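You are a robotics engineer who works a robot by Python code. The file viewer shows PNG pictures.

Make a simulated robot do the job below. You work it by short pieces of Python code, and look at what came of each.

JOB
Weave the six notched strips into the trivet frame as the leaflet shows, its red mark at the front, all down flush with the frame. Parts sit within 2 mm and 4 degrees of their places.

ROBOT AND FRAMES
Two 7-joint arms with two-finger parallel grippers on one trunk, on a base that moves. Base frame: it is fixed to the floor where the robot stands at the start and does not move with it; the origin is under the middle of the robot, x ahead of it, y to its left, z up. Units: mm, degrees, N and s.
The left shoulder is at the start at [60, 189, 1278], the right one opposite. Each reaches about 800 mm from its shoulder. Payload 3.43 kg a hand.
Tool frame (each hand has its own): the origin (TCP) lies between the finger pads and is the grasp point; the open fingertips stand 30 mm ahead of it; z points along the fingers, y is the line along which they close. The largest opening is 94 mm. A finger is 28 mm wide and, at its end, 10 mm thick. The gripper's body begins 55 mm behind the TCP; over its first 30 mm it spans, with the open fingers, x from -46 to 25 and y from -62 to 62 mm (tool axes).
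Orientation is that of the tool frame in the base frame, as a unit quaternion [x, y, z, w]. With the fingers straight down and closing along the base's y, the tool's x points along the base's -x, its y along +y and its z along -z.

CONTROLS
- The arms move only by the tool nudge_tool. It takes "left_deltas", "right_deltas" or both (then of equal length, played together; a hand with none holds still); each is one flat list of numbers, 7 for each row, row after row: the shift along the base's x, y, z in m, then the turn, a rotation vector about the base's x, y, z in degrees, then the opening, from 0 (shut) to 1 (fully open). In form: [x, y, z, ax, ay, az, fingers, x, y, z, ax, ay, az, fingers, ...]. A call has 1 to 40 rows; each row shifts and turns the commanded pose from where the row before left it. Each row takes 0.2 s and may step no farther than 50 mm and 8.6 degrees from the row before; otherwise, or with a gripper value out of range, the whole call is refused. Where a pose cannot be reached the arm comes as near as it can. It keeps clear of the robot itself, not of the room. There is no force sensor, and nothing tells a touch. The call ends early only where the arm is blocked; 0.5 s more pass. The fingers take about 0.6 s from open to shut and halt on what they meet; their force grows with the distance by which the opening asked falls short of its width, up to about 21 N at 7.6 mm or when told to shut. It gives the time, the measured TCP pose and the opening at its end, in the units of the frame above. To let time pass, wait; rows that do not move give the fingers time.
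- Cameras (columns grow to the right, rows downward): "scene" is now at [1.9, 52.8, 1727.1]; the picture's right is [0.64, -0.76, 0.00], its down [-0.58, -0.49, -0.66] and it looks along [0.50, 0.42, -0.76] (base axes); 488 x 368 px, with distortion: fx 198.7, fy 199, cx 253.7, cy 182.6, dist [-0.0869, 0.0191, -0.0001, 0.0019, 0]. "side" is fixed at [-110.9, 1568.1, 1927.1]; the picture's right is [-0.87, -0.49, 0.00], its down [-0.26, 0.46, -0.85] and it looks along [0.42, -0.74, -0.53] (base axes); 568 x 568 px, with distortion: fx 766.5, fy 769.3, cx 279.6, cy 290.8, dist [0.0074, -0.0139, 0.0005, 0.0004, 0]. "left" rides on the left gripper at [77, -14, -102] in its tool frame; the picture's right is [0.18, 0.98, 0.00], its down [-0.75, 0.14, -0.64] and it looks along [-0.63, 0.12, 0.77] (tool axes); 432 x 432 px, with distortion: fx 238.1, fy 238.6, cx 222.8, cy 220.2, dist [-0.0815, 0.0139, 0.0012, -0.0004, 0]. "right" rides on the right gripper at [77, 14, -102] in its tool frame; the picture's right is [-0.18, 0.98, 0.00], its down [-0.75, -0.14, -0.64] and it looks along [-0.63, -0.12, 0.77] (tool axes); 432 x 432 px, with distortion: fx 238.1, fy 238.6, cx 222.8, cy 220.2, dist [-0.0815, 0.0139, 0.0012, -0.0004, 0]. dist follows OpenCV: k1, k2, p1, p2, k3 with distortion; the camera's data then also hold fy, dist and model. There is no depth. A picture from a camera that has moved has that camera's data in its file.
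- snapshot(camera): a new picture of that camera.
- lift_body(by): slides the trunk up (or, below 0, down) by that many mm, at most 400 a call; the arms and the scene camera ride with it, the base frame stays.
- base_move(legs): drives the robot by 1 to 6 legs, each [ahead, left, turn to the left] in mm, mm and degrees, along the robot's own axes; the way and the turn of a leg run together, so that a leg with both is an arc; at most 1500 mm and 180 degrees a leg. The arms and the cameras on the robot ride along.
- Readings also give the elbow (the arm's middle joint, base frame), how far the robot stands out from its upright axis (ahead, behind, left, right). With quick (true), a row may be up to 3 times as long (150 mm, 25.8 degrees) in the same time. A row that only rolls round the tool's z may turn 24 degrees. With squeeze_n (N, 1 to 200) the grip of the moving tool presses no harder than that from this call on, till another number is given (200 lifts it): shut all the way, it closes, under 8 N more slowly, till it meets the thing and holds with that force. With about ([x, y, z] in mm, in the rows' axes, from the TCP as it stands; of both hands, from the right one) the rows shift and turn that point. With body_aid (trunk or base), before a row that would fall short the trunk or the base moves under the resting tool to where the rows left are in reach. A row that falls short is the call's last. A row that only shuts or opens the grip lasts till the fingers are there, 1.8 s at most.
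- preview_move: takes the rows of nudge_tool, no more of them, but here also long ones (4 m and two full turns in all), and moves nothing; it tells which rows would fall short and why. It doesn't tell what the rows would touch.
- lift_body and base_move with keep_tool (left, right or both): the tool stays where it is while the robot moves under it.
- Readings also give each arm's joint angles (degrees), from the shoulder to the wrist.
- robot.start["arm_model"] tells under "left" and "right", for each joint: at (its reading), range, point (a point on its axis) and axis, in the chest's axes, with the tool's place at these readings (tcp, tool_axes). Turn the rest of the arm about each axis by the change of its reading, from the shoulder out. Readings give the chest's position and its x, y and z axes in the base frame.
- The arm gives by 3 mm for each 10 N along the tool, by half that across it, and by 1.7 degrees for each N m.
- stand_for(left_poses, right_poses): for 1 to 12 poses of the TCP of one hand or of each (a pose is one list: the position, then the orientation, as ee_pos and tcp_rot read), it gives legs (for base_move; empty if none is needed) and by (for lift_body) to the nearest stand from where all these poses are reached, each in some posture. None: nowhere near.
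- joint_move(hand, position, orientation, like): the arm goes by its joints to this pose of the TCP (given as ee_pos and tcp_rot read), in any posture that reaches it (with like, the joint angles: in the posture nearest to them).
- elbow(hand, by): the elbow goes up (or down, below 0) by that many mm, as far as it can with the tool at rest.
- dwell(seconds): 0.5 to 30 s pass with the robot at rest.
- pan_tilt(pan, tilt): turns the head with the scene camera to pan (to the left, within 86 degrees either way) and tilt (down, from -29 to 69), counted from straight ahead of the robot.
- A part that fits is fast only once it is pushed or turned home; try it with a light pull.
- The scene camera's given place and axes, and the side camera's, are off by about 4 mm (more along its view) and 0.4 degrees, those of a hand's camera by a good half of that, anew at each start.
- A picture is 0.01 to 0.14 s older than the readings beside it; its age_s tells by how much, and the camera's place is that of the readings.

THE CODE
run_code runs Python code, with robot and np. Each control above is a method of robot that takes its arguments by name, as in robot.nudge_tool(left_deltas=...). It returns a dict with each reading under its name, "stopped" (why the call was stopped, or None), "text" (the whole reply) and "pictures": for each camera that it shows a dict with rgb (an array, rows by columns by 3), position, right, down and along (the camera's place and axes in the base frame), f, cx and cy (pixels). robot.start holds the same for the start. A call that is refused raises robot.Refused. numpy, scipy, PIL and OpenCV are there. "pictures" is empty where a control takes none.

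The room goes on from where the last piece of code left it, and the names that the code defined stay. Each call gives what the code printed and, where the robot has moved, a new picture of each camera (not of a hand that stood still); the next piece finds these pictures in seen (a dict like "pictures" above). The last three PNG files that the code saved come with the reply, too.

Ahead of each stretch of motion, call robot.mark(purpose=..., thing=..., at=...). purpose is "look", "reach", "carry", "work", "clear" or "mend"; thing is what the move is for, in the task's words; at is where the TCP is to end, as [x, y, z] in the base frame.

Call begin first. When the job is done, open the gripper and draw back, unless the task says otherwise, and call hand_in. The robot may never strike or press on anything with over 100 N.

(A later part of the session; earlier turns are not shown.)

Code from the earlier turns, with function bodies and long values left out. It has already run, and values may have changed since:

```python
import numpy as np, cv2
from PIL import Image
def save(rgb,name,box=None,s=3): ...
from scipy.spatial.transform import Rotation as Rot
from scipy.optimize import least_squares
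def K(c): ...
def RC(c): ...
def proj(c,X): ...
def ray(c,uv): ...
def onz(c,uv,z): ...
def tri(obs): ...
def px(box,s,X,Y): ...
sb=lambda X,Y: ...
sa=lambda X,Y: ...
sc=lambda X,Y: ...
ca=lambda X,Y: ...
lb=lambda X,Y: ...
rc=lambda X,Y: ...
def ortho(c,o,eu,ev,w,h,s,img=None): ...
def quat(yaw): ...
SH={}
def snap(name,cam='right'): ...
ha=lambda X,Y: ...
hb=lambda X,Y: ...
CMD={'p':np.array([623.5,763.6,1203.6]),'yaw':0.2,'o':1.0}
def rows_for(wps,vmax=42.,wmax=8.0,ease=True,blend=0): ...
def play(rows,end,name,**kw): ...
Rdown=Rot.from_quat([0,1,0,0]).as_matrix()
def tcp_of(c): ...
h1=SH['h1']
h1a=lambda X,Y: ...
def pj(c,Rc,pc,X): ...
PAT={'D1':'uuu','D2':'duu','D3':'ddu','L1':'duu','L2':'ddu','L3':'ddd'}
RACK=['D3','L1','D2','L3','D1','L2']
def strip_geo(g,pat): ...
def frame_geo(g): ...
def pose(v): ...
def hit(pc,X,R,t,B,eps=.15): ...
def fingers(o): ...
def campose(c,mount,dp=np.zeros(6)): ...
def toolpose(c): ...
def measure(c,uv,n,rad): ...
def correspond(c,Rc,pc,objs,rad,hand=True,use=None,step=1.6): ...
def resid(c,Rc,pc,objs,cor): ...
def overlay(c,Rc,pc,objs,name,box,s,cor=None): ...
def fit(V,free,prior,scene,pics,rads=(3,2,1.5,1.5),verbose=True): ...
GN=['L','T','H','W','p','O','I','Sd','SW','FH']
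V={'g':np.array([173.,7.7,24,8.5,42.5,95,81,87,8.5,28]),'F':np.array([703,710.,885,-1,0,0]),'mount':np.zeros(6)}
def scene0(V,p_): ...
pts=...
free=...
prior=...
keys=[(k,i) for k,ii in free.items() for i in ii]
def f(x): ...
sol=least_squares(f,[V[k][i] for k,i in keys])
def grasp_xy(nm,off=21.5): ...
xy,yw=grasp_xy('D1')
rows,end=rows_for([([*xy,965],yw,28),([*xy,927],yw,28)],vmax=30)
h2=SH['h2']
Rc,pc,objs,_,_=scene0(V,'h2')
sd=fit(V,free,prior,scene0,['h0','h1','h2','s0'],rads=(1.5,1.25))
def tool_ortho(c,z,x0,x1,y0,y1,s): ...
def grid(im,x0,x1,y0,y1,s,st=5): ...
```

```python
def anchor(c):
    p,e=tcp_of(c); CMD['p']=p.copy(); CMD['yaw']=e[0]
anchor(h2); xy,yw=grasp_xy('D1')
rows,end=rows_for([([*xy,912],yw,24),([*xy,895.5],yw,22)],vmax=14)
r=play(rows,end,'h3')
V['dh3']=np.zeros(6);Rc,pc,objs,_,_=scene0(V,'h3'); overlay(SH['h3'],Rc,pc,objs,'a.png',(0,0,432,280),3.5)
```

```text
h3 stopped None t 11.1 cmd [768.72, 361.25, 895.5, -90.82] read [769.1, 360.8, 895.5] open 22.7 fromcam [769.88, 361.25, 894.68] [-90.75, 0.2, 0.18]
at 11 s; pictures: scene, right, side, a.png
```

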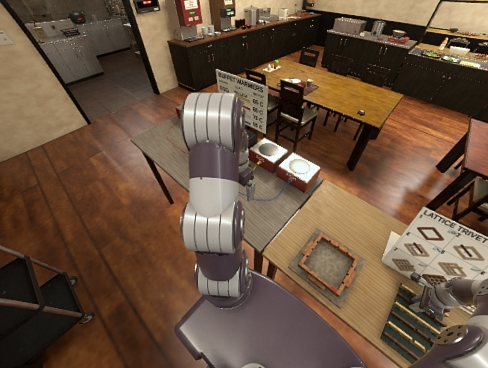

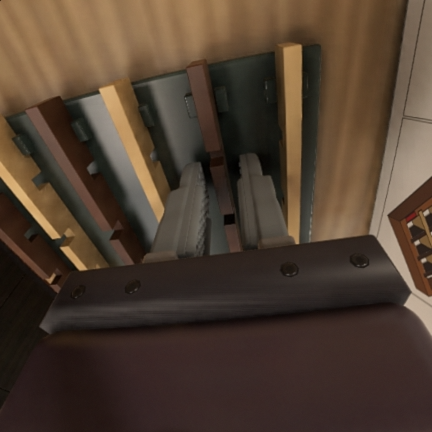

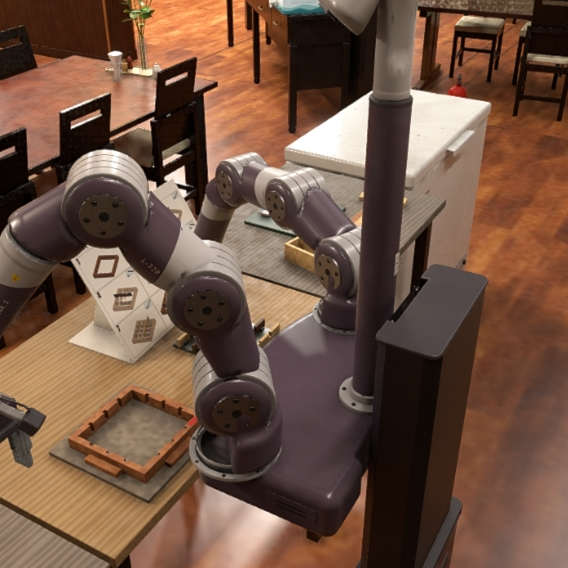

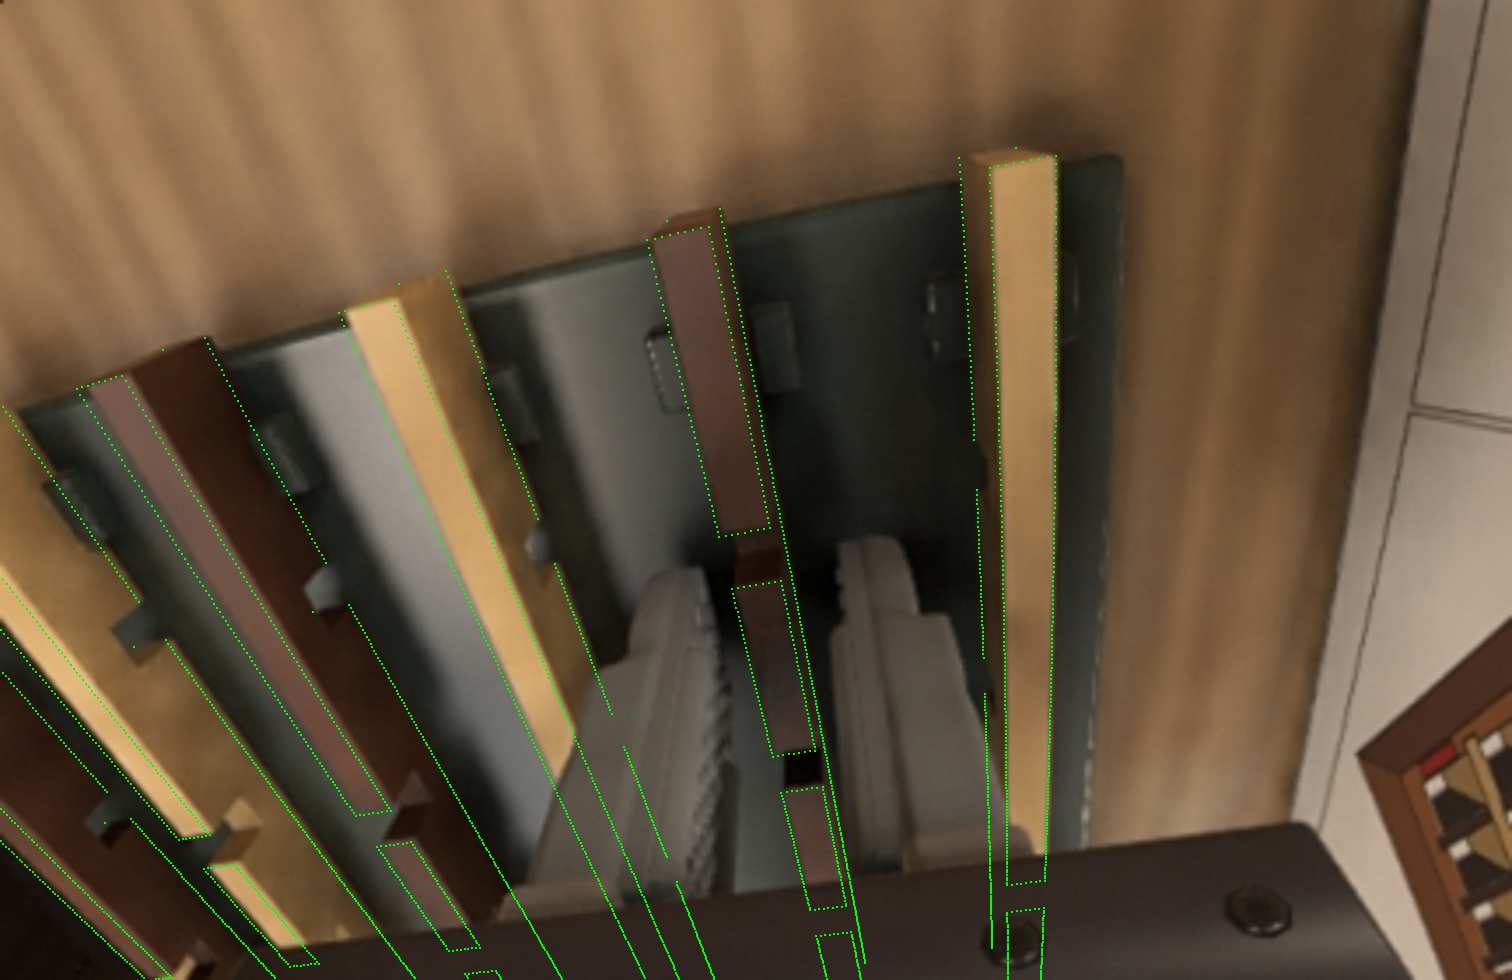

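```python
free['dh3']=range(6)
for p_ in('h1','h2','h3'): prior['d'+p_]=(0,np.array([.7,.7,.7,.1,.1,.1]))
sd=fit(V,free,prior,scene0,['h0','h1','h2','h3','s0'],rads=(2.5,1.5,1.25))
for k in free: print(k,V[k],sd[k])
def true_tool(p_):
    c=SH[p_]; Rt,pt=toolpose(c); d=V['d'+p_]; dR=Rot.from_rotvec(d[3:],degrees=True).as_matrix()
    Rt2=dR@Rt; return Rt2,c['position']+d[:3]+dR@(pt-c['position'])
def show_tool(p_):
    Rt,pt=true_tool(p_); e=Rot.from_matrix(Rt@Rdown.T).as_euler('zxy',degrees=True); print(p_,'true',pt,e,'cmd',SH[p_].get('cmd'),'read',SH[p_].get('right_ee_pos')); return pt,e
for p_ in('h1','h2','h3'): show_tool(p_)
print(grasp_xy('D1'))
```

```text
h0 795 med|e| 0.13 rms 0.20
h1 805 med|e| 0.12 rms 0.23
h2 698 med|e| 0.08 rms 0.21
h3 603 med|e| 0.11 rms 0.20
s0 777 med|e| 0.08 rms 0.20
g [174.91   7.83  21.37   8.81  43.06  95.84  81.93  88.48   8.7   28.  ] [0.48 0.04 0.09 0.13 0.14 0.26 0.22 0.32 0.36]
F [706.14 710.   884.41  -0.79   0.     0.  ] [1.05 1.08 2.16 0.15]
zr [878.68] [2.05]
mount [ 0.37  0.68  0.44 -0.16  0.06 -0.13] [1.05 1.45 1.61 0.09 0.11 0.12]
dh0 [ 0.07  0.11  0.09 -0.02 -0.03  0.01] [0.94 0.94 0.73 0.08 0.09 0.07]
dh1 [-0.17 -0.27 -0.1  -0.   -0.02  0.1 ] [0.48 0.5  0.44 0.08 0.08 0.06]
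ds0 [-0.13  0.59 -0.39  0.17 -0.04 -0.11] [2.93 3.05 3.04 0.08 0.08 0.13]
D3 [601.23 342.61 882.    89.25   0.     0.  ] [0.97 1.05 0.19]
L1 [643.   341.6  882.    89.14   0.     0.  ] [1.   1.03 0.17]
D2 [684.87 340.61 882.    89.24   0.     0.  ] [1.03 1.05 0.16]
L3 [726.89 340.39 882.    89.19   0.     0.  ] [1.08 1.08 0.16]
D1 [768.82 339.46 882.    89.24   0.     0.  ] [1.13 1.12 0.16]
L2 [810.84 339.32 882.    89.18   0.     0.  ] [1.19 1.17 0.16]
dh2 [ 0.23  0.16 -0.55 -0.02 -0.01 -0.07] [0.43 0.44 0.42 0.07 0.07 0.06]
dh3 [-0.08  0.04  0.62  0.03  0.02 -0.02] [0.43 0.44 0.45 0.07 0.07 0.06]
h1 true [ 755.01  380.96 1050.17] [-91.13   0.02   0.  ] cmd [ 757.  385. 1050.  -91.    1.] read [753.2, 381.2, 1050.7]
h2 true [767.7  363.35 927.03] [-90.75   0.17   0.01] cmd [769.02 361.37 927.   -90.81   0.3 ] read [767.2, 362.0, 927.1]
h3 true [769.73 361.34 895.27] [-90.77   0.23   0.2 ] cmd [768.72 361.25 895.5  -90.82   0.23] read [769.1, 360.8, 895.5]
(array([769.11, 360.96]), np.float64(-90.75687606242157))
at 11 s; pictures: none, as the robot has not moved
```

```python
def grip(o_mm,name,**kw):
    end=np.r_[CMD['p'],CMD['yaw'],o_mm/94.]
    return play([0,0,0,0,0,0,o_mm/94.],end,name,**kw)
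r=grip(0,'h4')
V['dh4']=V['dh3'].copy();Rc,pc,objs,_,_=scene0(V,'h4'); overlay(SH['h4'],Rc,pc,objs,'a.png',(100,20,330,270),5)
save(SH['h4']['rgb'],'b.png',(100,20,330,270),5)
```

```text
h4 stopped None t 11.7 cmd [768.72, 361.25, 895.5, -90.82] read [768.7, 360.8, 895.5] open 7.1 fromcam [769.46, 361.25, 894.7] [-90.75, 0.2, 0.24]
at 12 s; pictures: scene, right, side, a.png, b.png
```

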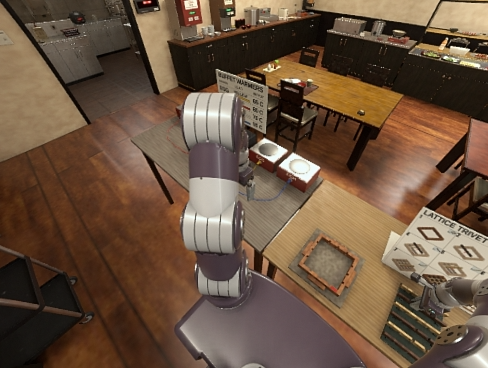

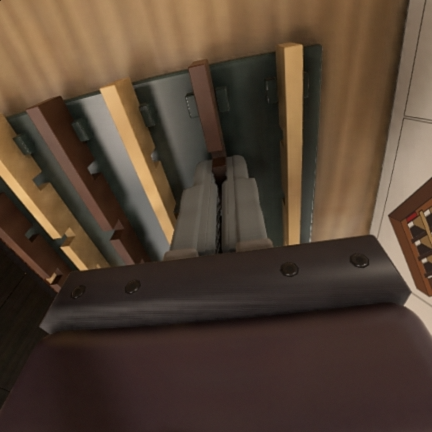

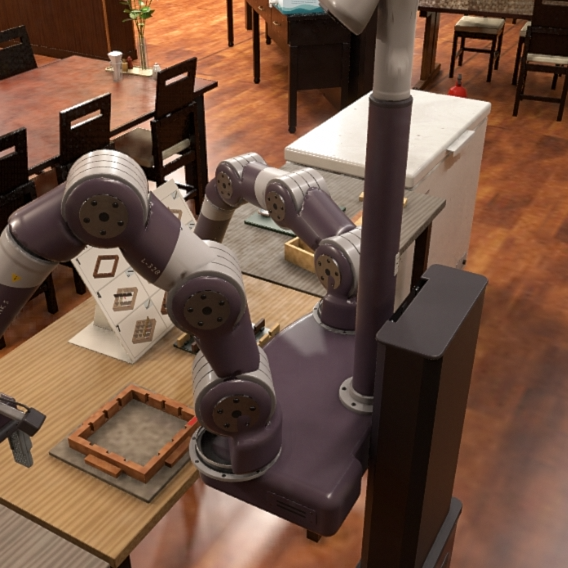

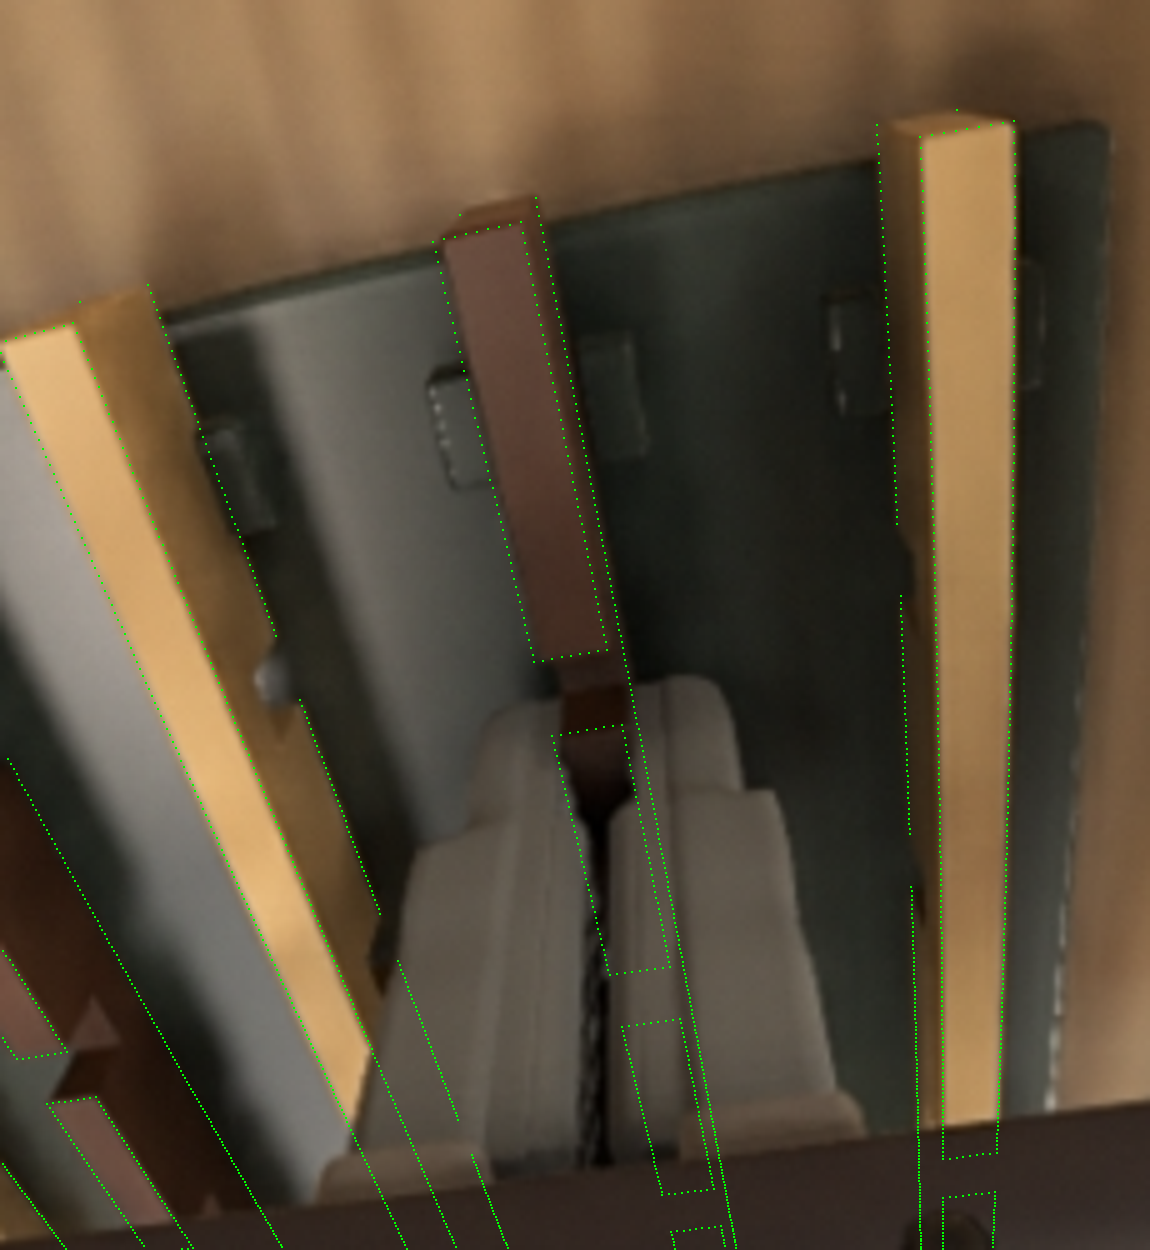

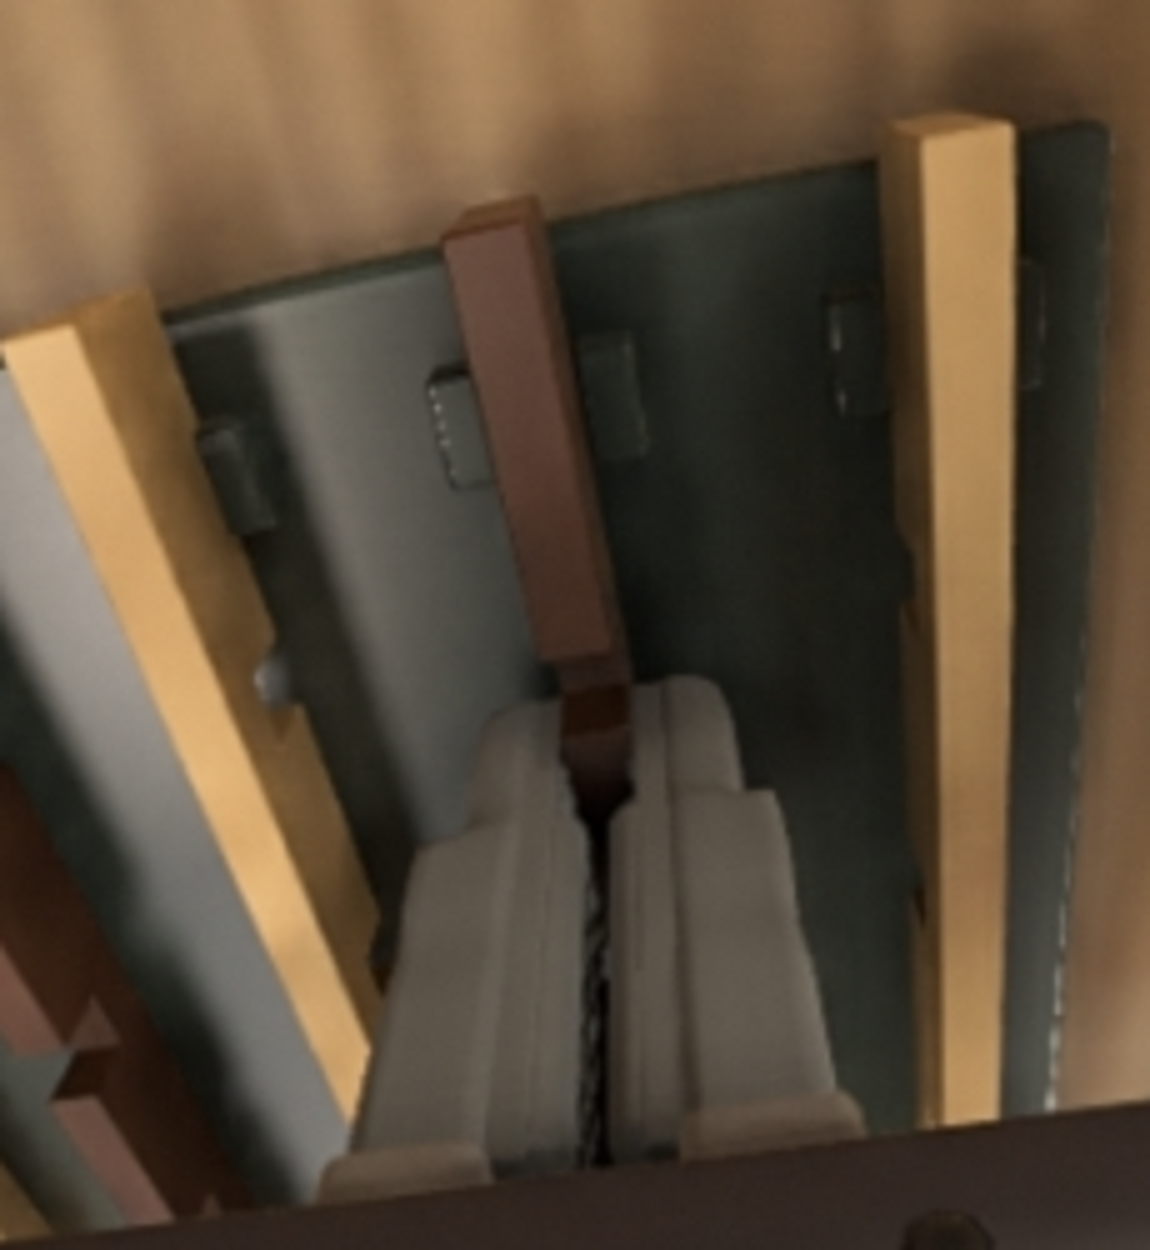

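```python
FLIP=np.diag([1,-1,-1.])
WHERE={nm:'rack' for nm in RACK}
STATE={}
for p_ in('h0','h1','h2','h3','s0'): STATE[p_]=dict(WHERE)
SLOT={'D1':(-1,0,90),'D2':(0,0,90),'D3':(1,0,90),'L1':(0,1,180),'L2':(0,0,180),'L3':(0,-1,180)}
def slot_pose(nm,V_=None,dv=np.zeros(6)):
    V_=V_ or V; Rf,tf=pose(V_['F']); a,b,yw=SLOT[nm]; p=V_['g'][4]
    R0=Rf@Rot.from_euler('z',yw,degrees=True).as_matrix(); t0=tf+Rf@np.array([a*p,b*p,0]); R1,t1=pose(dv)
    return R0@R1,t0+R0@t1
def held_pose(p_,nm):
    Rt,pt=true_tool(p_); Ru=Rt@FLIP; R1,t1=pose(V['H'+nm]); return Ru@R1,pt+Ru@t1
def scene(V,p_):
    g=dict(zip(GN,V['g'])); c=SH[p_]; hand=p_[0]!='s'
    Rc,pc=campose(c,V['mount'] if hand else np.zeros(6),V['d'+p_] if hand else V['ds0'])
    objs={'F':(*pose(V['F']),*frame_geo(g))}
    for nm,w in STATE[p_].items():
        if w=='rack': v=V[nm].copy(); v[2]=V['zr'][0]; ps=pose(v)
        elif w=='held': ps=held_pose(p_,nm)
        elif w=='in': ps=slot_pose(nm,V,V['I'+nm])
        else: continue
        objs[nm]=(*ps,*strip_geo(g,PAT[nm]))
    return Rc,pc,objs,None,hand
def rel_pose(Ra,ta,Rb,tb):
    return np.r_[(tb-ta)@Ra,Rot.from_matrix(Ra.T@Rb).as_euler('ZYX',degrees=True)]
STATE['h4']=dict(WHERE); old=V['D1'].copy()
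sd=fit(V,{'dh4':range(6),'D1':[0,1,3]},{'dh4':(V['dh3'].copy(),np.array([.4,.4,.4,.1,.1,.1]))},scene,['h4'],rads=(2,1.5))
print(V['dh4'],V['D1'],old,sd)
Rt,pt=true_tool('h4'); v=V['D1'].copy(); v[2]=V['zr'][0]
V['HD1']=rel_pose(Rt@FLIP,pt,*pose(v)); print('held',V['HD1']); V['D1']=old
WHERE['D1']='held'; STATE['h4']=dict(WHERE)
def tool_target(nm,dz):
    Rs,ts=slot_pose(nm); R1,t1=pose(V['H'+nm]); Ru=Rs@R1.T; pt=ts+[0,0,dz]-Ru@t1
    return pt,Rot.from_matrix(Ru@FLIP@Rdown.T).as_euler('zxy',degrees=True)
pt_,e_=tool_target('D1',45); print(pt_,e_)
robot.mark(purpose="carry",thing="the first dark strip to the front slots",at=[float(x) for x in tool_target('D1',0)[0]])
p0=CMD['p'].copy()
rows1,end1=rows_for([(p0+[0,0,14],CMD['yaw'],0)],vmax=8,ease=False)
CMD['p']=end1[:3].copy()
rows2,end=rows_for([(p0+[0,0,40],CMD['yaw'],0),(p0+[-8,28,64],CMD['yaw'],0),(pt_+[8,-30,14],e_[0],0),(pt_,e_[0],0)],vmax=38)
r=play(rows1+rows2,end,'h5')
STATE['h5']=dict(WHERE);V['dh5']=np.zeros(6);Rc,pc,objs,_,_=scene(V,'h5'); overlay(SH['h5'],Rc,pc,objs,'a.png',(0,0,432,280),3.5)
```

```text
h4 569 med|e| 0.10 rms 0.22
[-0.13  0.15  0.66  0.02 -0.   -0.01] [769.46 339.35 882.    89.47   0.     0.  ] [768.82 339.46 882.    89.24   0.     0.  ] {'dh4': array([0.11, 0.12, 0.1 , 0.05, 0.04, 0.03]), 'D1': array([0.43, 0.09, 0.34])}
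held [-22.15  -0.49 -16.57   0.23   0.22  -0.24]
[663.06 732.68 946.06] [-91.01   0.22   0.24]
h5 stopped None t 15.4 cmd [663.06, 732.68, 946.06, -91.01] read [665.3, 734.9, 947.5] open 7.1 fromcam [667.33, 734.81, 946.1] [-90.76, 0.23, 0.42]
at 15 s; pictures: scene, right, side, a.png
```

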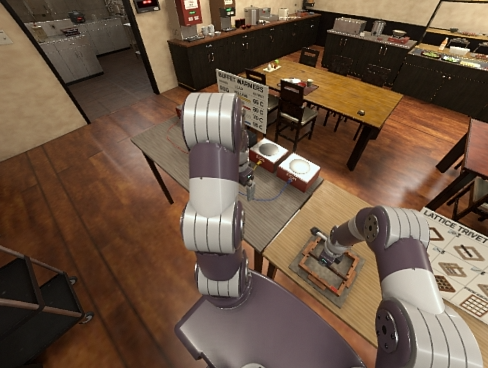

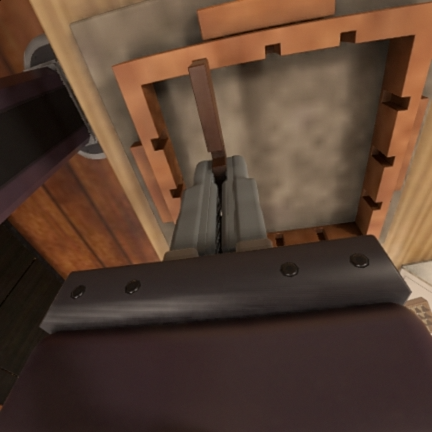

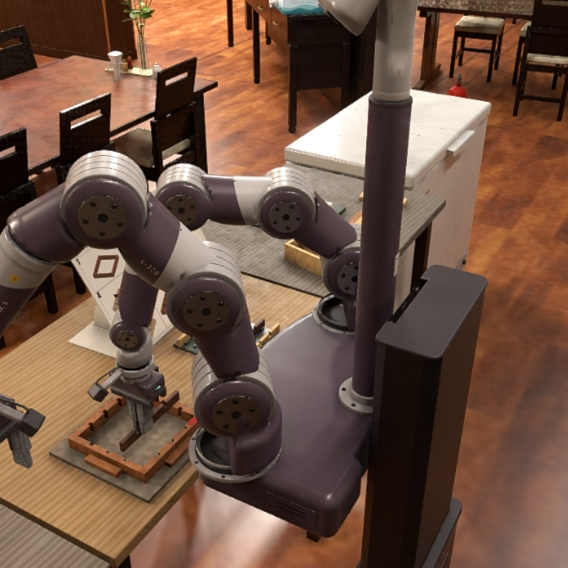

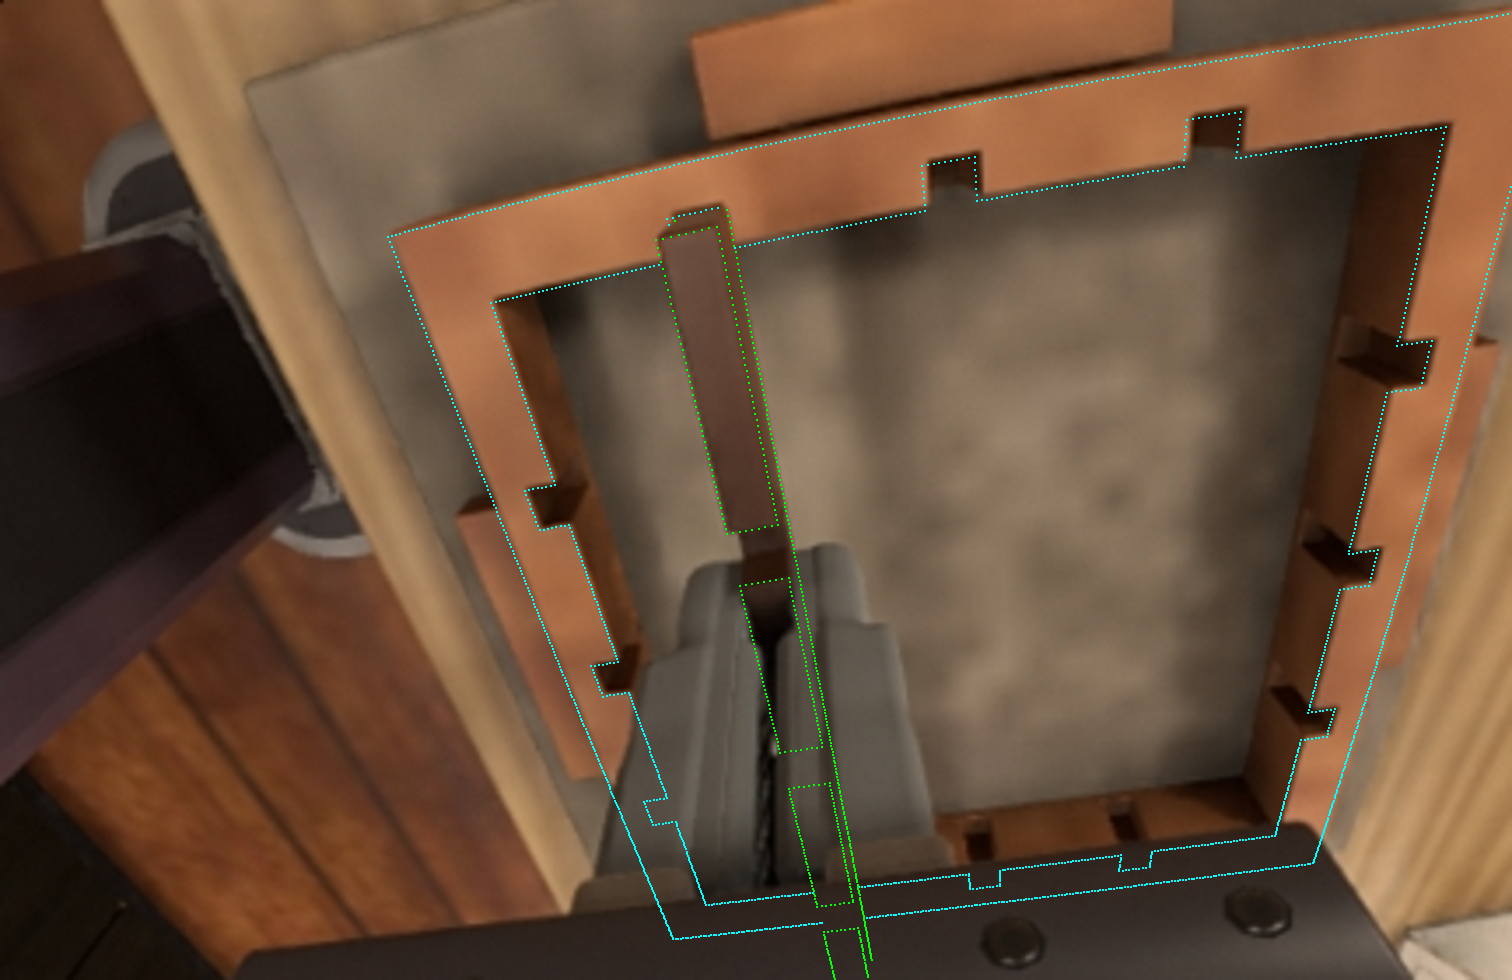

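```python
V['HD1'][5]=0
free5={'g':[0,1,2,3,4,5,6,7,8],'F':[0,1,2,3],'zr':[0],'mount':range(6),'ds0':range(6),**{'d'+p_:range(6) for p_ in('h0','h1','h2','h3','h5')},**{nm:[0,1,3] for nm in RACK},'HD1':[0,1,3]}
for p_ in('h1','h2','h3','h5'): prior['d'+p_]=(0,np.array([.5,.5,.5,.07,.07,.07]))
sd=fit(V,free5,prior,scene,['h0','h1','h2','h3','h5','s0'],rads=(2.5,1.5,1.25))
for k in free5: print(k,V[k],sd[k])
for p_ in('h1','h2','h3','h5'): show_tool(p_)
def edge_report(p_,nm,rad=1.5):
    Rc,pc,objs,_,hand=scene(V,p_); cor=correspond(SH[p_],Rc,pc,objs,rad,hand,[nm]); idx,fr,uv,n,w=cor[nm]; R,t,E,B=objs[nm]
    Xl=E[idx,0]+(E[idx,1]-E[idx,0])*fr[:,None]; X=Xl@R.T+t; e=((uv-pj(SH[p_],Rc,pc,X))*n).sum(1)
    for i in np.unique(idx):
        k=idx==i; d=E[i,1]-E[i,0]; ax=1 if abs(d[0])>abs(d[1]) else 0
        J=((pj(SH[p_],Rc,pc,X[k]+R[:,ax]*.1)-pj(SH[p_],Rc,pc,X[k]))*n[k]).sum(1)/.1; mm=e[k]/J
        sl=np.degrees(np.polyfit(Xl[k,1-ax],mm,1,w=w[k])[0]) if k.sum()>5 else 0
        print(E[i].round(1).tolist(),'n',k.sum(),'w %.2f'%w[k].mean(),'d%s %.2f'%('xy'[ax],np.median(mm)),'sd %.2f slope %.2f'%(mm.std(),sl))
edge_report('h5','D1'); print(); edge_report('h4','D1'); print(); edge_report('h5','F')
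Rc,pc,objs,_,_=scene(V,'h5'); overlay(SH['h5'],Rc,pc,objs,'a.png',(170,40,290,190),9)
save(SH['h5']['rgb'],'b.png',(170,40,290,190),9)
```

```text
h0 795 med|e| 0.12 rms 0.20
h1 805 med|e| 0.12 rms 0.23
h2 693 med|e| 0.08 rms 0.21
h3 600 med|e| 0.11 rms 0.20
h5 501 med|e| 0.14 rms 0.19
s0 775 med|e| 0.09 rms 0.19
g [174.97   7.83  21.38   8.84  43.03  95.83  82.09  88.56   8.85  28.  ] [0.35 0.03 0.08 0.12 0.09 0.19 0.16 0.18 0.11]
F [706.68 709.91 884.47  -0.89   0.     0.  ] [0.82 0.82 0.78 0.09]
zr [878.69] [0.59]
mount [ 0.45  0.98  0.67 -0.18  0.02 -0.04] [0.81 0.76 0.71 0.06 0.08 0.08]
ds0 [ 1.15  2.02  0.74  0.19 -0.05 -0.2 ] [2.3  2.23 2.78 0.07 0.08 0.09]
dh0 [ 0.04  0.15  0.43 -0.02 -0.02  0.01] [0.94 0.94 0.59 0.07 0.08 0.06]
dh1 [-0.06 -0.16 -0.03  0.   -0.01  0.08] [0.35 0.36 0.33 0.06 0.06 0.05]
dh2 [ 0.25  0.17 -0.48 -0.01 -0.01 -0.06] [0.31 0.31 0.29 0.05 0.05 0.05]
dh3 [-0.05  0.08  0.65  0.02  0.03 -0.01] [0.31 0.31 0.29 0.05 0.05 0.05]
dh5 [-0.17 -0.16 -0.26 -0.02 -0.02 -0.01] [0.45 0.44 0.4  0.06 0.06 0.05]
D3 [601.06 342.4  882.    89.15   0.     0.  ] [0.84 0.94 0.14]
L1 [642.85 341.37 882.    89.02   0.     0.  ] [0.84 0.89 0.11]
D2 [684.73 340.31 882.    89.13   0.     0.  ] [0.85 0.89 0.11]
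L3 [726.77 340.03 882.    89.08   0.     0.  ] [0.86 0.9  0.11]
D1 [768.72 339.03 882.    89.14   0.     0.  ] [0.88 0.91 0.11]
L2 [810.76 338.82 882.    89.08   0.     0.  ] [0.91 0.93 0.11]
HD1 [-22.58  -0.54 -16.57   0.21   0.22   0.  ] [0.86 0.87 0.28]
h1 true [ 755.08  381.08 1050.24] [-91.14   0.03   0.02] cmd [ 757.  385. 1050.  -91.    1.] read [753.2, 381.2, 1050.7]
h2 true [767.73 363.39 927.08] [-90.75   0.18   0.01] cmd [769.02 361.37 927.   -90.81   0.3 ] read [767.2, 362.0, 927.1]
h3 true [769.77 361.37 895.3 ] [-90.76   0.22   0.2 ] cmd [768.72 361.25 895.5  -90.82   0.23] read [769.1, 360.8, 895.5]
h5 true [667.18 734.62 945.86] [-90.77   0.21   0.4 ] cmd [663.06 732.68 946.06 -91.01   0.  ] read [665.3, 734.9, 947.5]
[[47.5, -3.9, 0.0], [87.5, -3.9, 0.0]] n 19 w 0.20 dy 0.41 sd 0.27 slope 1.33
[[47.5, 3.9, 0.0], [87.5, 3.9, 0.0]] n 29 w 0.89 dy 0.03 sd 0.13 slope -0.10
[[47.5, -3.9, 0.0], [47.5, 3.9, 0.0]] n 6 w 0.59 dx 0.12 sd 0.11 slope 1.34
[[87.5, -3.9, 0.0], [87.5, 3.9, 0.0]] n 9 w 0.92 dx -0.00 sd 0.05 slope -0.21
[[38.6, -3.9, 0.0], [38.6, 3.9, 0.0]] n 5 w 0.55 dx -0.13 sd 0.11 slope 0.00
[[-87.5, -3.9, -21.4], [87.5, -3.9, -21.4]] n 9 w 0.87 dy -0.10 sd 0.12 slope -0.29

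[[47.5, -3.9, 0.0], [87.5, -3.9, 0.0]] n 30 w 0.54 dy 0.15 sd 0.09 slope 0.06
[[47.5, 3.9, 0.0], [87.5, 3.9, 0.0]] n 29 w 0.45 dy 0.08 sd 0.30 slope -1.23
[[47.5, -3.9, 0.0], [47.5, 3.9, 0.0]] n 7 w 0.56 dx 0.10 sd 0.11 slope 1.07
[[87.5, -3.9, 0.0], [87.5, 3.9, 0.0]] n 9 w 0.84 dx -0.04 sd 0.05 slope 0.05
[[38.6, -3.9, 0.0], [38.6, 3.9, 0.0]] n 7 w 0.36 dx -0.12 sd 0.13 slope -2.17
[[-87.5, -3.9, -21.4], [87.5, -3.9, -21.4]] n 9 w 0.62 dy -0.06 sd 0.15 slope 0.03

[[95.8, -95.8, 0.0], [95.8, 95.8, 0.0]] n 19 w 0.49 dx -0.05 sd 0.13 slope 0.03
[[82.1, -82.1, 0.0], [82.1, -47.5, 0.0]] n 13 w 1.00 dx -0.01 sd 0.11 slope -0.03
[[82.1, -38.6, 0.0], [82.1, -4.4, 0.0]] n 21 w 1.00 dx 0.08 sd 0.11 slope -0.27
[[82.1, 4.4, 0.0], [82.1, 38.6, 0.0]] n 28 w 1.00 dx -0.02 sd 0.10 slope -0.05
[[82.1, 47.5, 0.0], [82.1, 82.1, 0.0]] n 30 w 1.00 dx 0.02 sd 0.09 slope -0.06
[[82.1, -47.5, 0.0], [88.6, -47.5, 0.0]] n 3 w 1.00 dy 0.38 sd 0.11 slope 0.00
[[82.1, -38.6, 0.0], [88.6, -38.6, 0.0]] n 3 w 1.00 dy 0.12 sd 0.20 slope 0.00
[[88.6, -47.5, 0.0], [88.6, -38.6, 0.0]] n 3 w 1.00 dx 0.00 sd 0.10 slope 0.00
[[82.1, -4.4, 0.0], [88.6, -4.4, 0.0]] n 3 w 1.00 dy 0.43 sd 0.15 slope 0.00
[[82.1, 4.4, 0.0], [88.6, 4.4, 0.0]] n 4 w 1.00 dy -0.01 sd 0.19 slope 0.00
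[[88.6, -4.4, 0.0], [88.6, 4.4, 0.0]] n 5 w 1.00 dx 0.03 sd 0.08 slope 0.00
[[82.1, 38.6, 0.0], [88.6, 38.6, 0.0]] n 4 w 1.00 dy 0.10 sd 0.10 slope 0.00
[[82.1, 47.5, 0.0], [88.6, 47.5, 0.0]] n 4 w 1.00 dy -0.08 sd 0.15 slope 0.00
[[88.6, 38.6, 0.0], [88.6, 47.5, 0.0]] n 7 w 1.00 dx -0.01 sd 0.09 slope -0.50
[[95.8, 95.8, 0.0], [-95.8, 95.8, 0.0]] n 28 w 0.98 dy 0.02 sd 0.16 slope 0.08
[[82.1, 82.1, 0.0], [47.5, 82.1, 0.0]] n 30 w 1.00 dy -0.04 sd 0.09 slope 0.06
[[38.6, 82.1, 0.0], [4.4, 82.1, 0.0]] n 30 w 1.00 dy 0.03 sd 0.09 slope -0.06
[[-4.4, 82.1, 0.0], [-38.6, 82.1, 0.0]] n 30 w 0.98 dy 0.02 sd 0.11 slope -0.38
[[-47.5, 82.1, 0.0], [-82.1, 82.1, 0.0]] n 28 w 1.00 dy -0.02 sd 0.10 slope 0.28
[[47.5, 82.1, 0.0], [47.5, 88.6, 0.0]] n 7 w 1.00 dx -0.01 sd 0.08 slope 0.58
[[38.6, 82.1, 0.0], [38.6, 88.6, 0.0]] n 7 w 1.00 dx -0.01 sd 0.07 slope -2.41
[[47.5, 88.6, 0.0], [38.6, 88.6, 0.0]] n 8 w 1.00 dy -0.10 sd 0.09 slope -0.42
[[4.4, 82.1, 0.0], [4.4, 88.6, 0.0]] n 6 w 1.00 dx 0.29 sd 0.10 slope -1.29
[[-4.4, 82.1, 0.0], [-4.4, 88.6, 0.0]] n 6 w 1.00 dx 0.01 sd 0.12 slope 4.41
[[4.4, 88.6, 0.0], [-4.4, 88.6, 0.0]] n 8 w 1.00 dy -0.04 sd 0.08 slope 0.44
[[-38.6, 82.1, 0.0], [-38.6, 88.6, 0.0]] n 1 w 1.00 dx 0.41 sd 0.00 slope 0.00
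[[-47.5, 82.1, 0.0], [-47.5, 88.6, 0.0]] n 1 w 1.00 dx 0.08 sd 0.00 slope 0.00
[[-38.6, 88.6, 0.0], [-47.5, 88.6, 0.0]] n 8 w 1.00 dy 0.12 sd 0.07 slope -0.81
[[-95.8, 95.8, 0.0], [-95.8, -95.8, 0.0]] n 15 w 0.88 dx 0.14 sd 0.10 slope -0.07
[[-82.1, 82.1, 0.0], [-82.1, 47.5, 0.0]] n 30 w 1.00 dx -0.05 sd 0.07 slope 0.12
[[-82.1, 38.6, 0.0], [-82.1, 4.4, 0.0]] n 22 w 1.00 dx -0.07 sd 0.09 slope 0.12
[[-82.1, 47.5, 0.0], [-88.6, 47.5, 0.0]] n 4 w 1.00 dy -0.04 sd 0.09 slope 0.00
[[-82.1, 38.6, 0.0], [-88.6, 38.6, 0.0]] n 4 w 1.00 dy -0.15 sd 0.13 slope 0.00
[[-88.6, 47.5, 0.0], [-88.6, 38.6, 0.0]] n 6 w 1.00 dx -0.02 sd 0.05 slope -0.28
at 15 s; pictures: a.png, b.png
```

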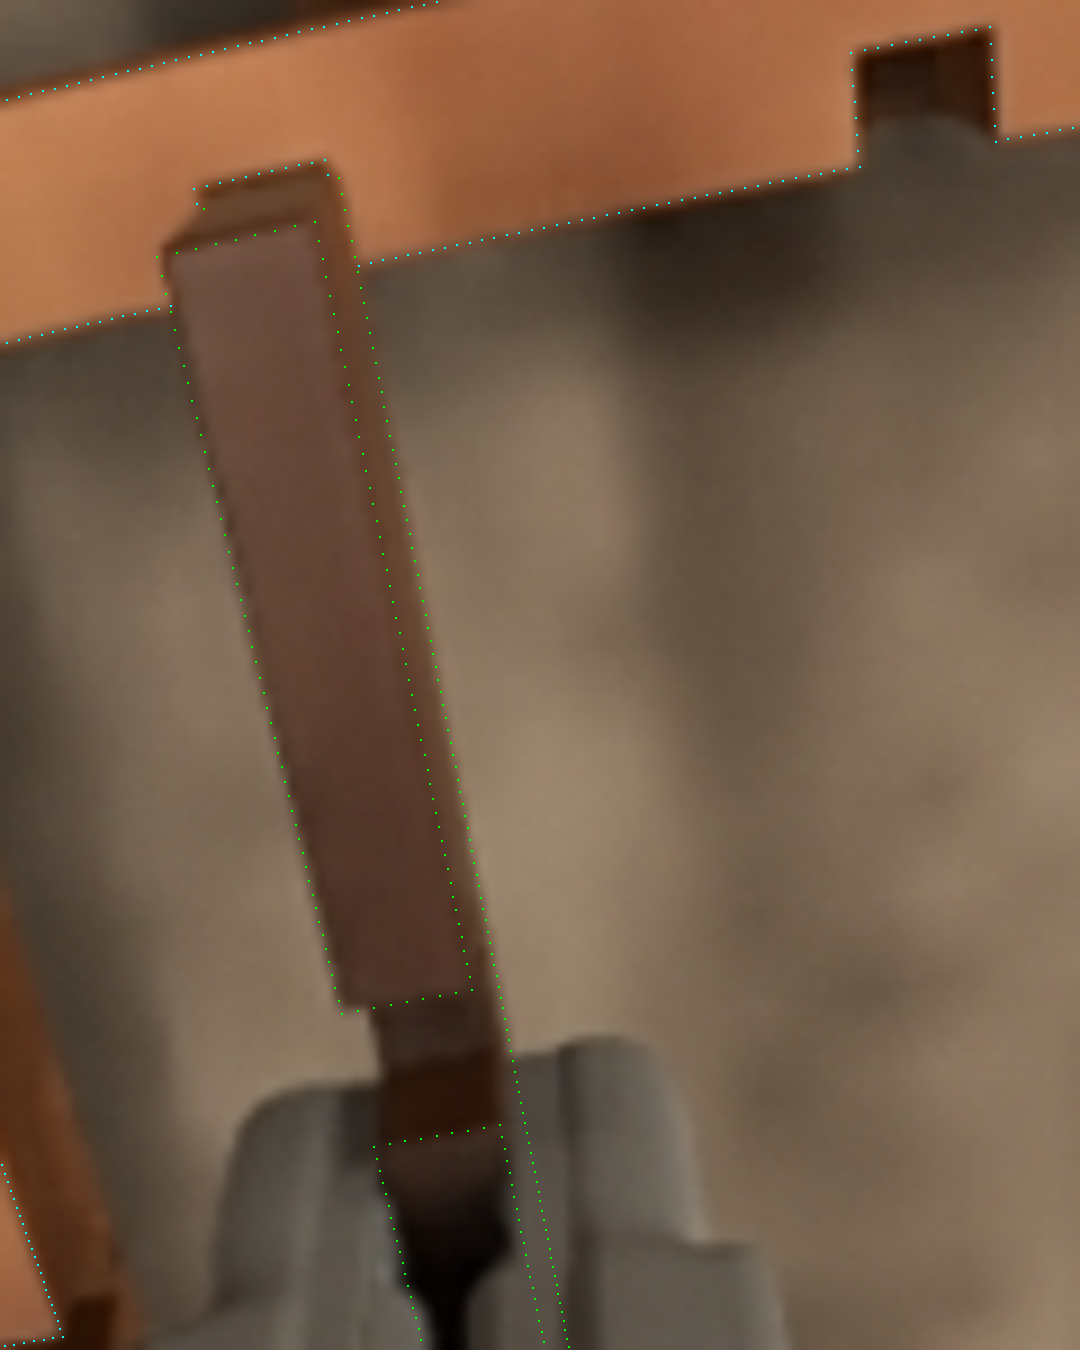

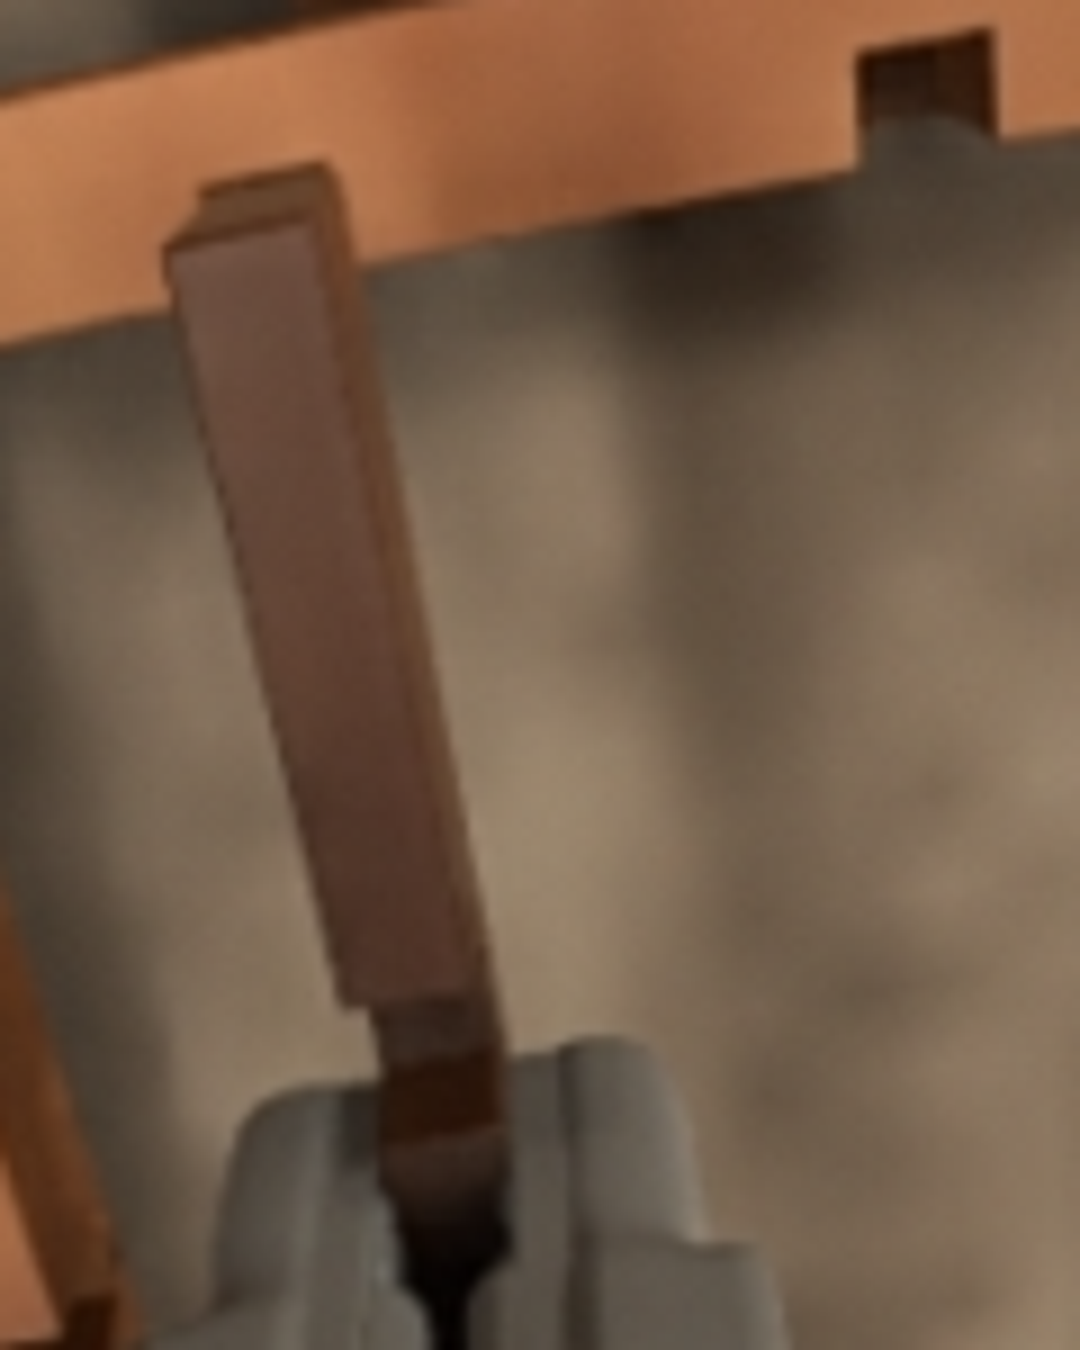

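```python
import inspect
_src=None
def correspond(c,Rc,pc,objs,rad,hand=True,use=None,step=1.6):
    out={}
    for nm,(R,t,E,B) in objs.items():
        if use is not None and nm not in use: continue
        Ew=E@R.T+t; idx=[];fr=[]
        if np.linalg.norm(t-pc)>330 and hand and pc[2]<1200: continue
        ln=np.linalg.norm(pj(c,Rc,pc,Ew[:,0])-pj(c,Rc,pc,Ew[:,1]),axis=1)
        for i,l in enumerate(np.minimum(ln,400)):
            if l<2.5: continue
            m=min(1.8/l,.5); k=int(min(150,max(1,(l-3.6)/step+1)))
            f=np.linspace(m,1-m,k) if k>1 else [.5]; idx+=[i]*k; fr+=list(f)
        if not idx: continue
        idx=np.array(idx);fr=np.array(fr); X=Ew[idx,0]+(Ew[idx,1]-Ew[idx,0])*fr[:,None]; D=Ew[idx,1]-Ew[idx,0]; D/=np.linalg.norm(D,axis=1)[:,None]
        uv=pj(c,Rc,pc,X); tg=pj(c,Rc,pc,X+D*.2)-uv; tg/=np.linalg.norm(tg,axis=1)[:,None]; n=np.c_[-tg[:,1],tg[:,0]]
        hh,ww=np.asarray(c['rgb']).shape[:2]; Y=(X-pc)@Rc.T
        ok=(uv[:,0]>3)&(uv[:,0]<ww-4)&(uv[:,1]>3)&(uv[:,1]<hh-4)&(Y[:,2]>10)&(np.hypot(Y[:,0],Y[:,1])<1.6*Y[:,2])
        for n2,(R2,t2,E2,B2) in objs.items(): ok&=~hit(pc,X,R2,t2,B2,.05 if n2==nm else -.5 if (n2!='F' and nm=='F' and t2[2]>t[2]+3) else .15)
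        if hand:
            Rt,pt=toolpose(c); ok&=~hit(pc,X,Rt,pt,fingers(c.get('right_opening',94.)),0); ok&=uv[:,1]<268-(uv[:,0]-60)*.115
        if not ok.any(): continue
        off,st=measure(c,uv[ok],n[ok],rad); w=np.clip((st-7)/20,0,1); k=w>0
        out[nm]=(idx[ok][k],fr[ok][k],(uv[ok]+off[:,None]*n[ok])[k],n[ok][k],w[k])
    return out
def fit_held(p_,nm,extra={},rads=(2.5,1.5,1.25),verbose=True):
    V.setdefault('d'+p_,np.zeros(6)); STATE.setdefault(p_,dict(WHERE))
    h=V['H'+nm].copy(); h0_=h.copy(); h0_[3]=0
    fr={'d'+p_:range(6),'H'+nm:[0,1,3]}; pr={'d'+p_:(0,np.array([.8,.8,.8,.07,.07,.1])),'H'+nm:(h0_,np.array([.5,.5,1,.06,1,1]))}
    for k,(ii,s_) in extra.items(): fr[k]=ii; pr[k]=(V[k].copy(),s_)
    sd=fit(V,fr,pr,scene,[p_],rads=rads,verbose=verbose)
    if verbose:
        for k in fr: print(k,V[k])
    return ends(p_,nm)
def ends(p_,nm):
    Rs,ts=slot_pose(nm); Rh,th=held_pose(p_,nm); L,H=V['g'][0]/2,V['g'][2]
    o=[(Rh@np.array([s*L,0,-H])+th-ts)@Rs-[s*L,0,0] for s in(1,-1)]
    print(nm,'bottom of near end (along, across, over the frame top)',o[0],'far end',o[1],'angles',rel_pose(Rs,ts,Rh,th)[3:]); return o
def delta_to(p_,nm,dz):
    Rs,ts=slot_pose(nm); R1,t1=pose(V['H'+nm]); Ru=Rs@R1.T; pt=ts+[0,0,dz]-Ru@t1
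    Rt,p0=true_tool(p_); return pt-p0,Rot.from_matrix(Ru@FLIP@Rt.T).as_rotvec(degrees=True)
def step(name,d,rv,n,o=None,lat=None,**kw):
    """n rows; the sideways part and the turn are done within the first lat rows"""
    lat=lat or n; o=CMD['o'] if o is None else o/94.; rows=[]
    wz=np.minimum(1,(n-np.arange(n))/2.2); wz/=wz.sum()
    for i in range(n):
        f=1/lat if i<lat else 0
        rows+=[d[0]*f/1e3,d[1]*f/1e3,d[2]*wz[i]/1e3,rv[0]*f,rv[1]*f,rv[2]*f,o]
    return play([float(x) for x in rows],np.r_[CMD['p']+d,CMD['yaw']+rv[2],o],name,**kw)
fit_held('h5','D1')
d,rv=delta_to('h5','D1',21.4+3); print(d,rv)
r=step('h6',d,rv,4,lat=3)
fit_held('h6','D1'); show_tool('h6')
Rc,pc,objs,_,_=scene(V,'h6'); overlay(SH['h6'],Rc,pc,objs,'a.png',(0,0,432,280),3.5)
```

```text
h5 820 med|e| 0.13 rms 0.20
dh5 [-0.15 -0.12 -0.19 -0.03 -0.01 -0.03]
HD1 [-22.58  -0.31 -16.57   0.01   0.22   0.  ]
D1 bottom of near end (along, across, over the frame top) [ 1.59 -3.05 23.41] far end [ 1.59 -3.38 23.47] angles [0.11 0.02 0.41]
[ -3.47  -1.55 -20.42] [ 0.01 -0.41 -0.11]
h6 stopped None t 17.2 cmd [659.58, 731.13, 925.64, -91.12] read [659.1, 733.7, 926.3] open 7.1 fromcam [661.43, 730.49, 925.85] [-90.85, 0.04, -0.38]
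h6 469 med|e| 0.11 rms 0.20
dh6 [ 0.45  0.36 -0.13  0.03  0.05  0.05]
HD1 [-22.57  -0.29 -16.57   0.01   0.22   0.  ]
D1 bottom of near end (along, across, over the frame top) [-2.32  1.7   3.02] far end [-2.32  1.41  3.45] angles [ 0.1   0.14 -0.33]
h6 true [661.86 730.89 925.69] [-90.8    0.08  -0.33] cmd [659.58 731.13 925.64 -91.12   0.  ] read [659.1, 733.7, 926.3]
at 17 s; pictures: scene, right, side, a.png
```

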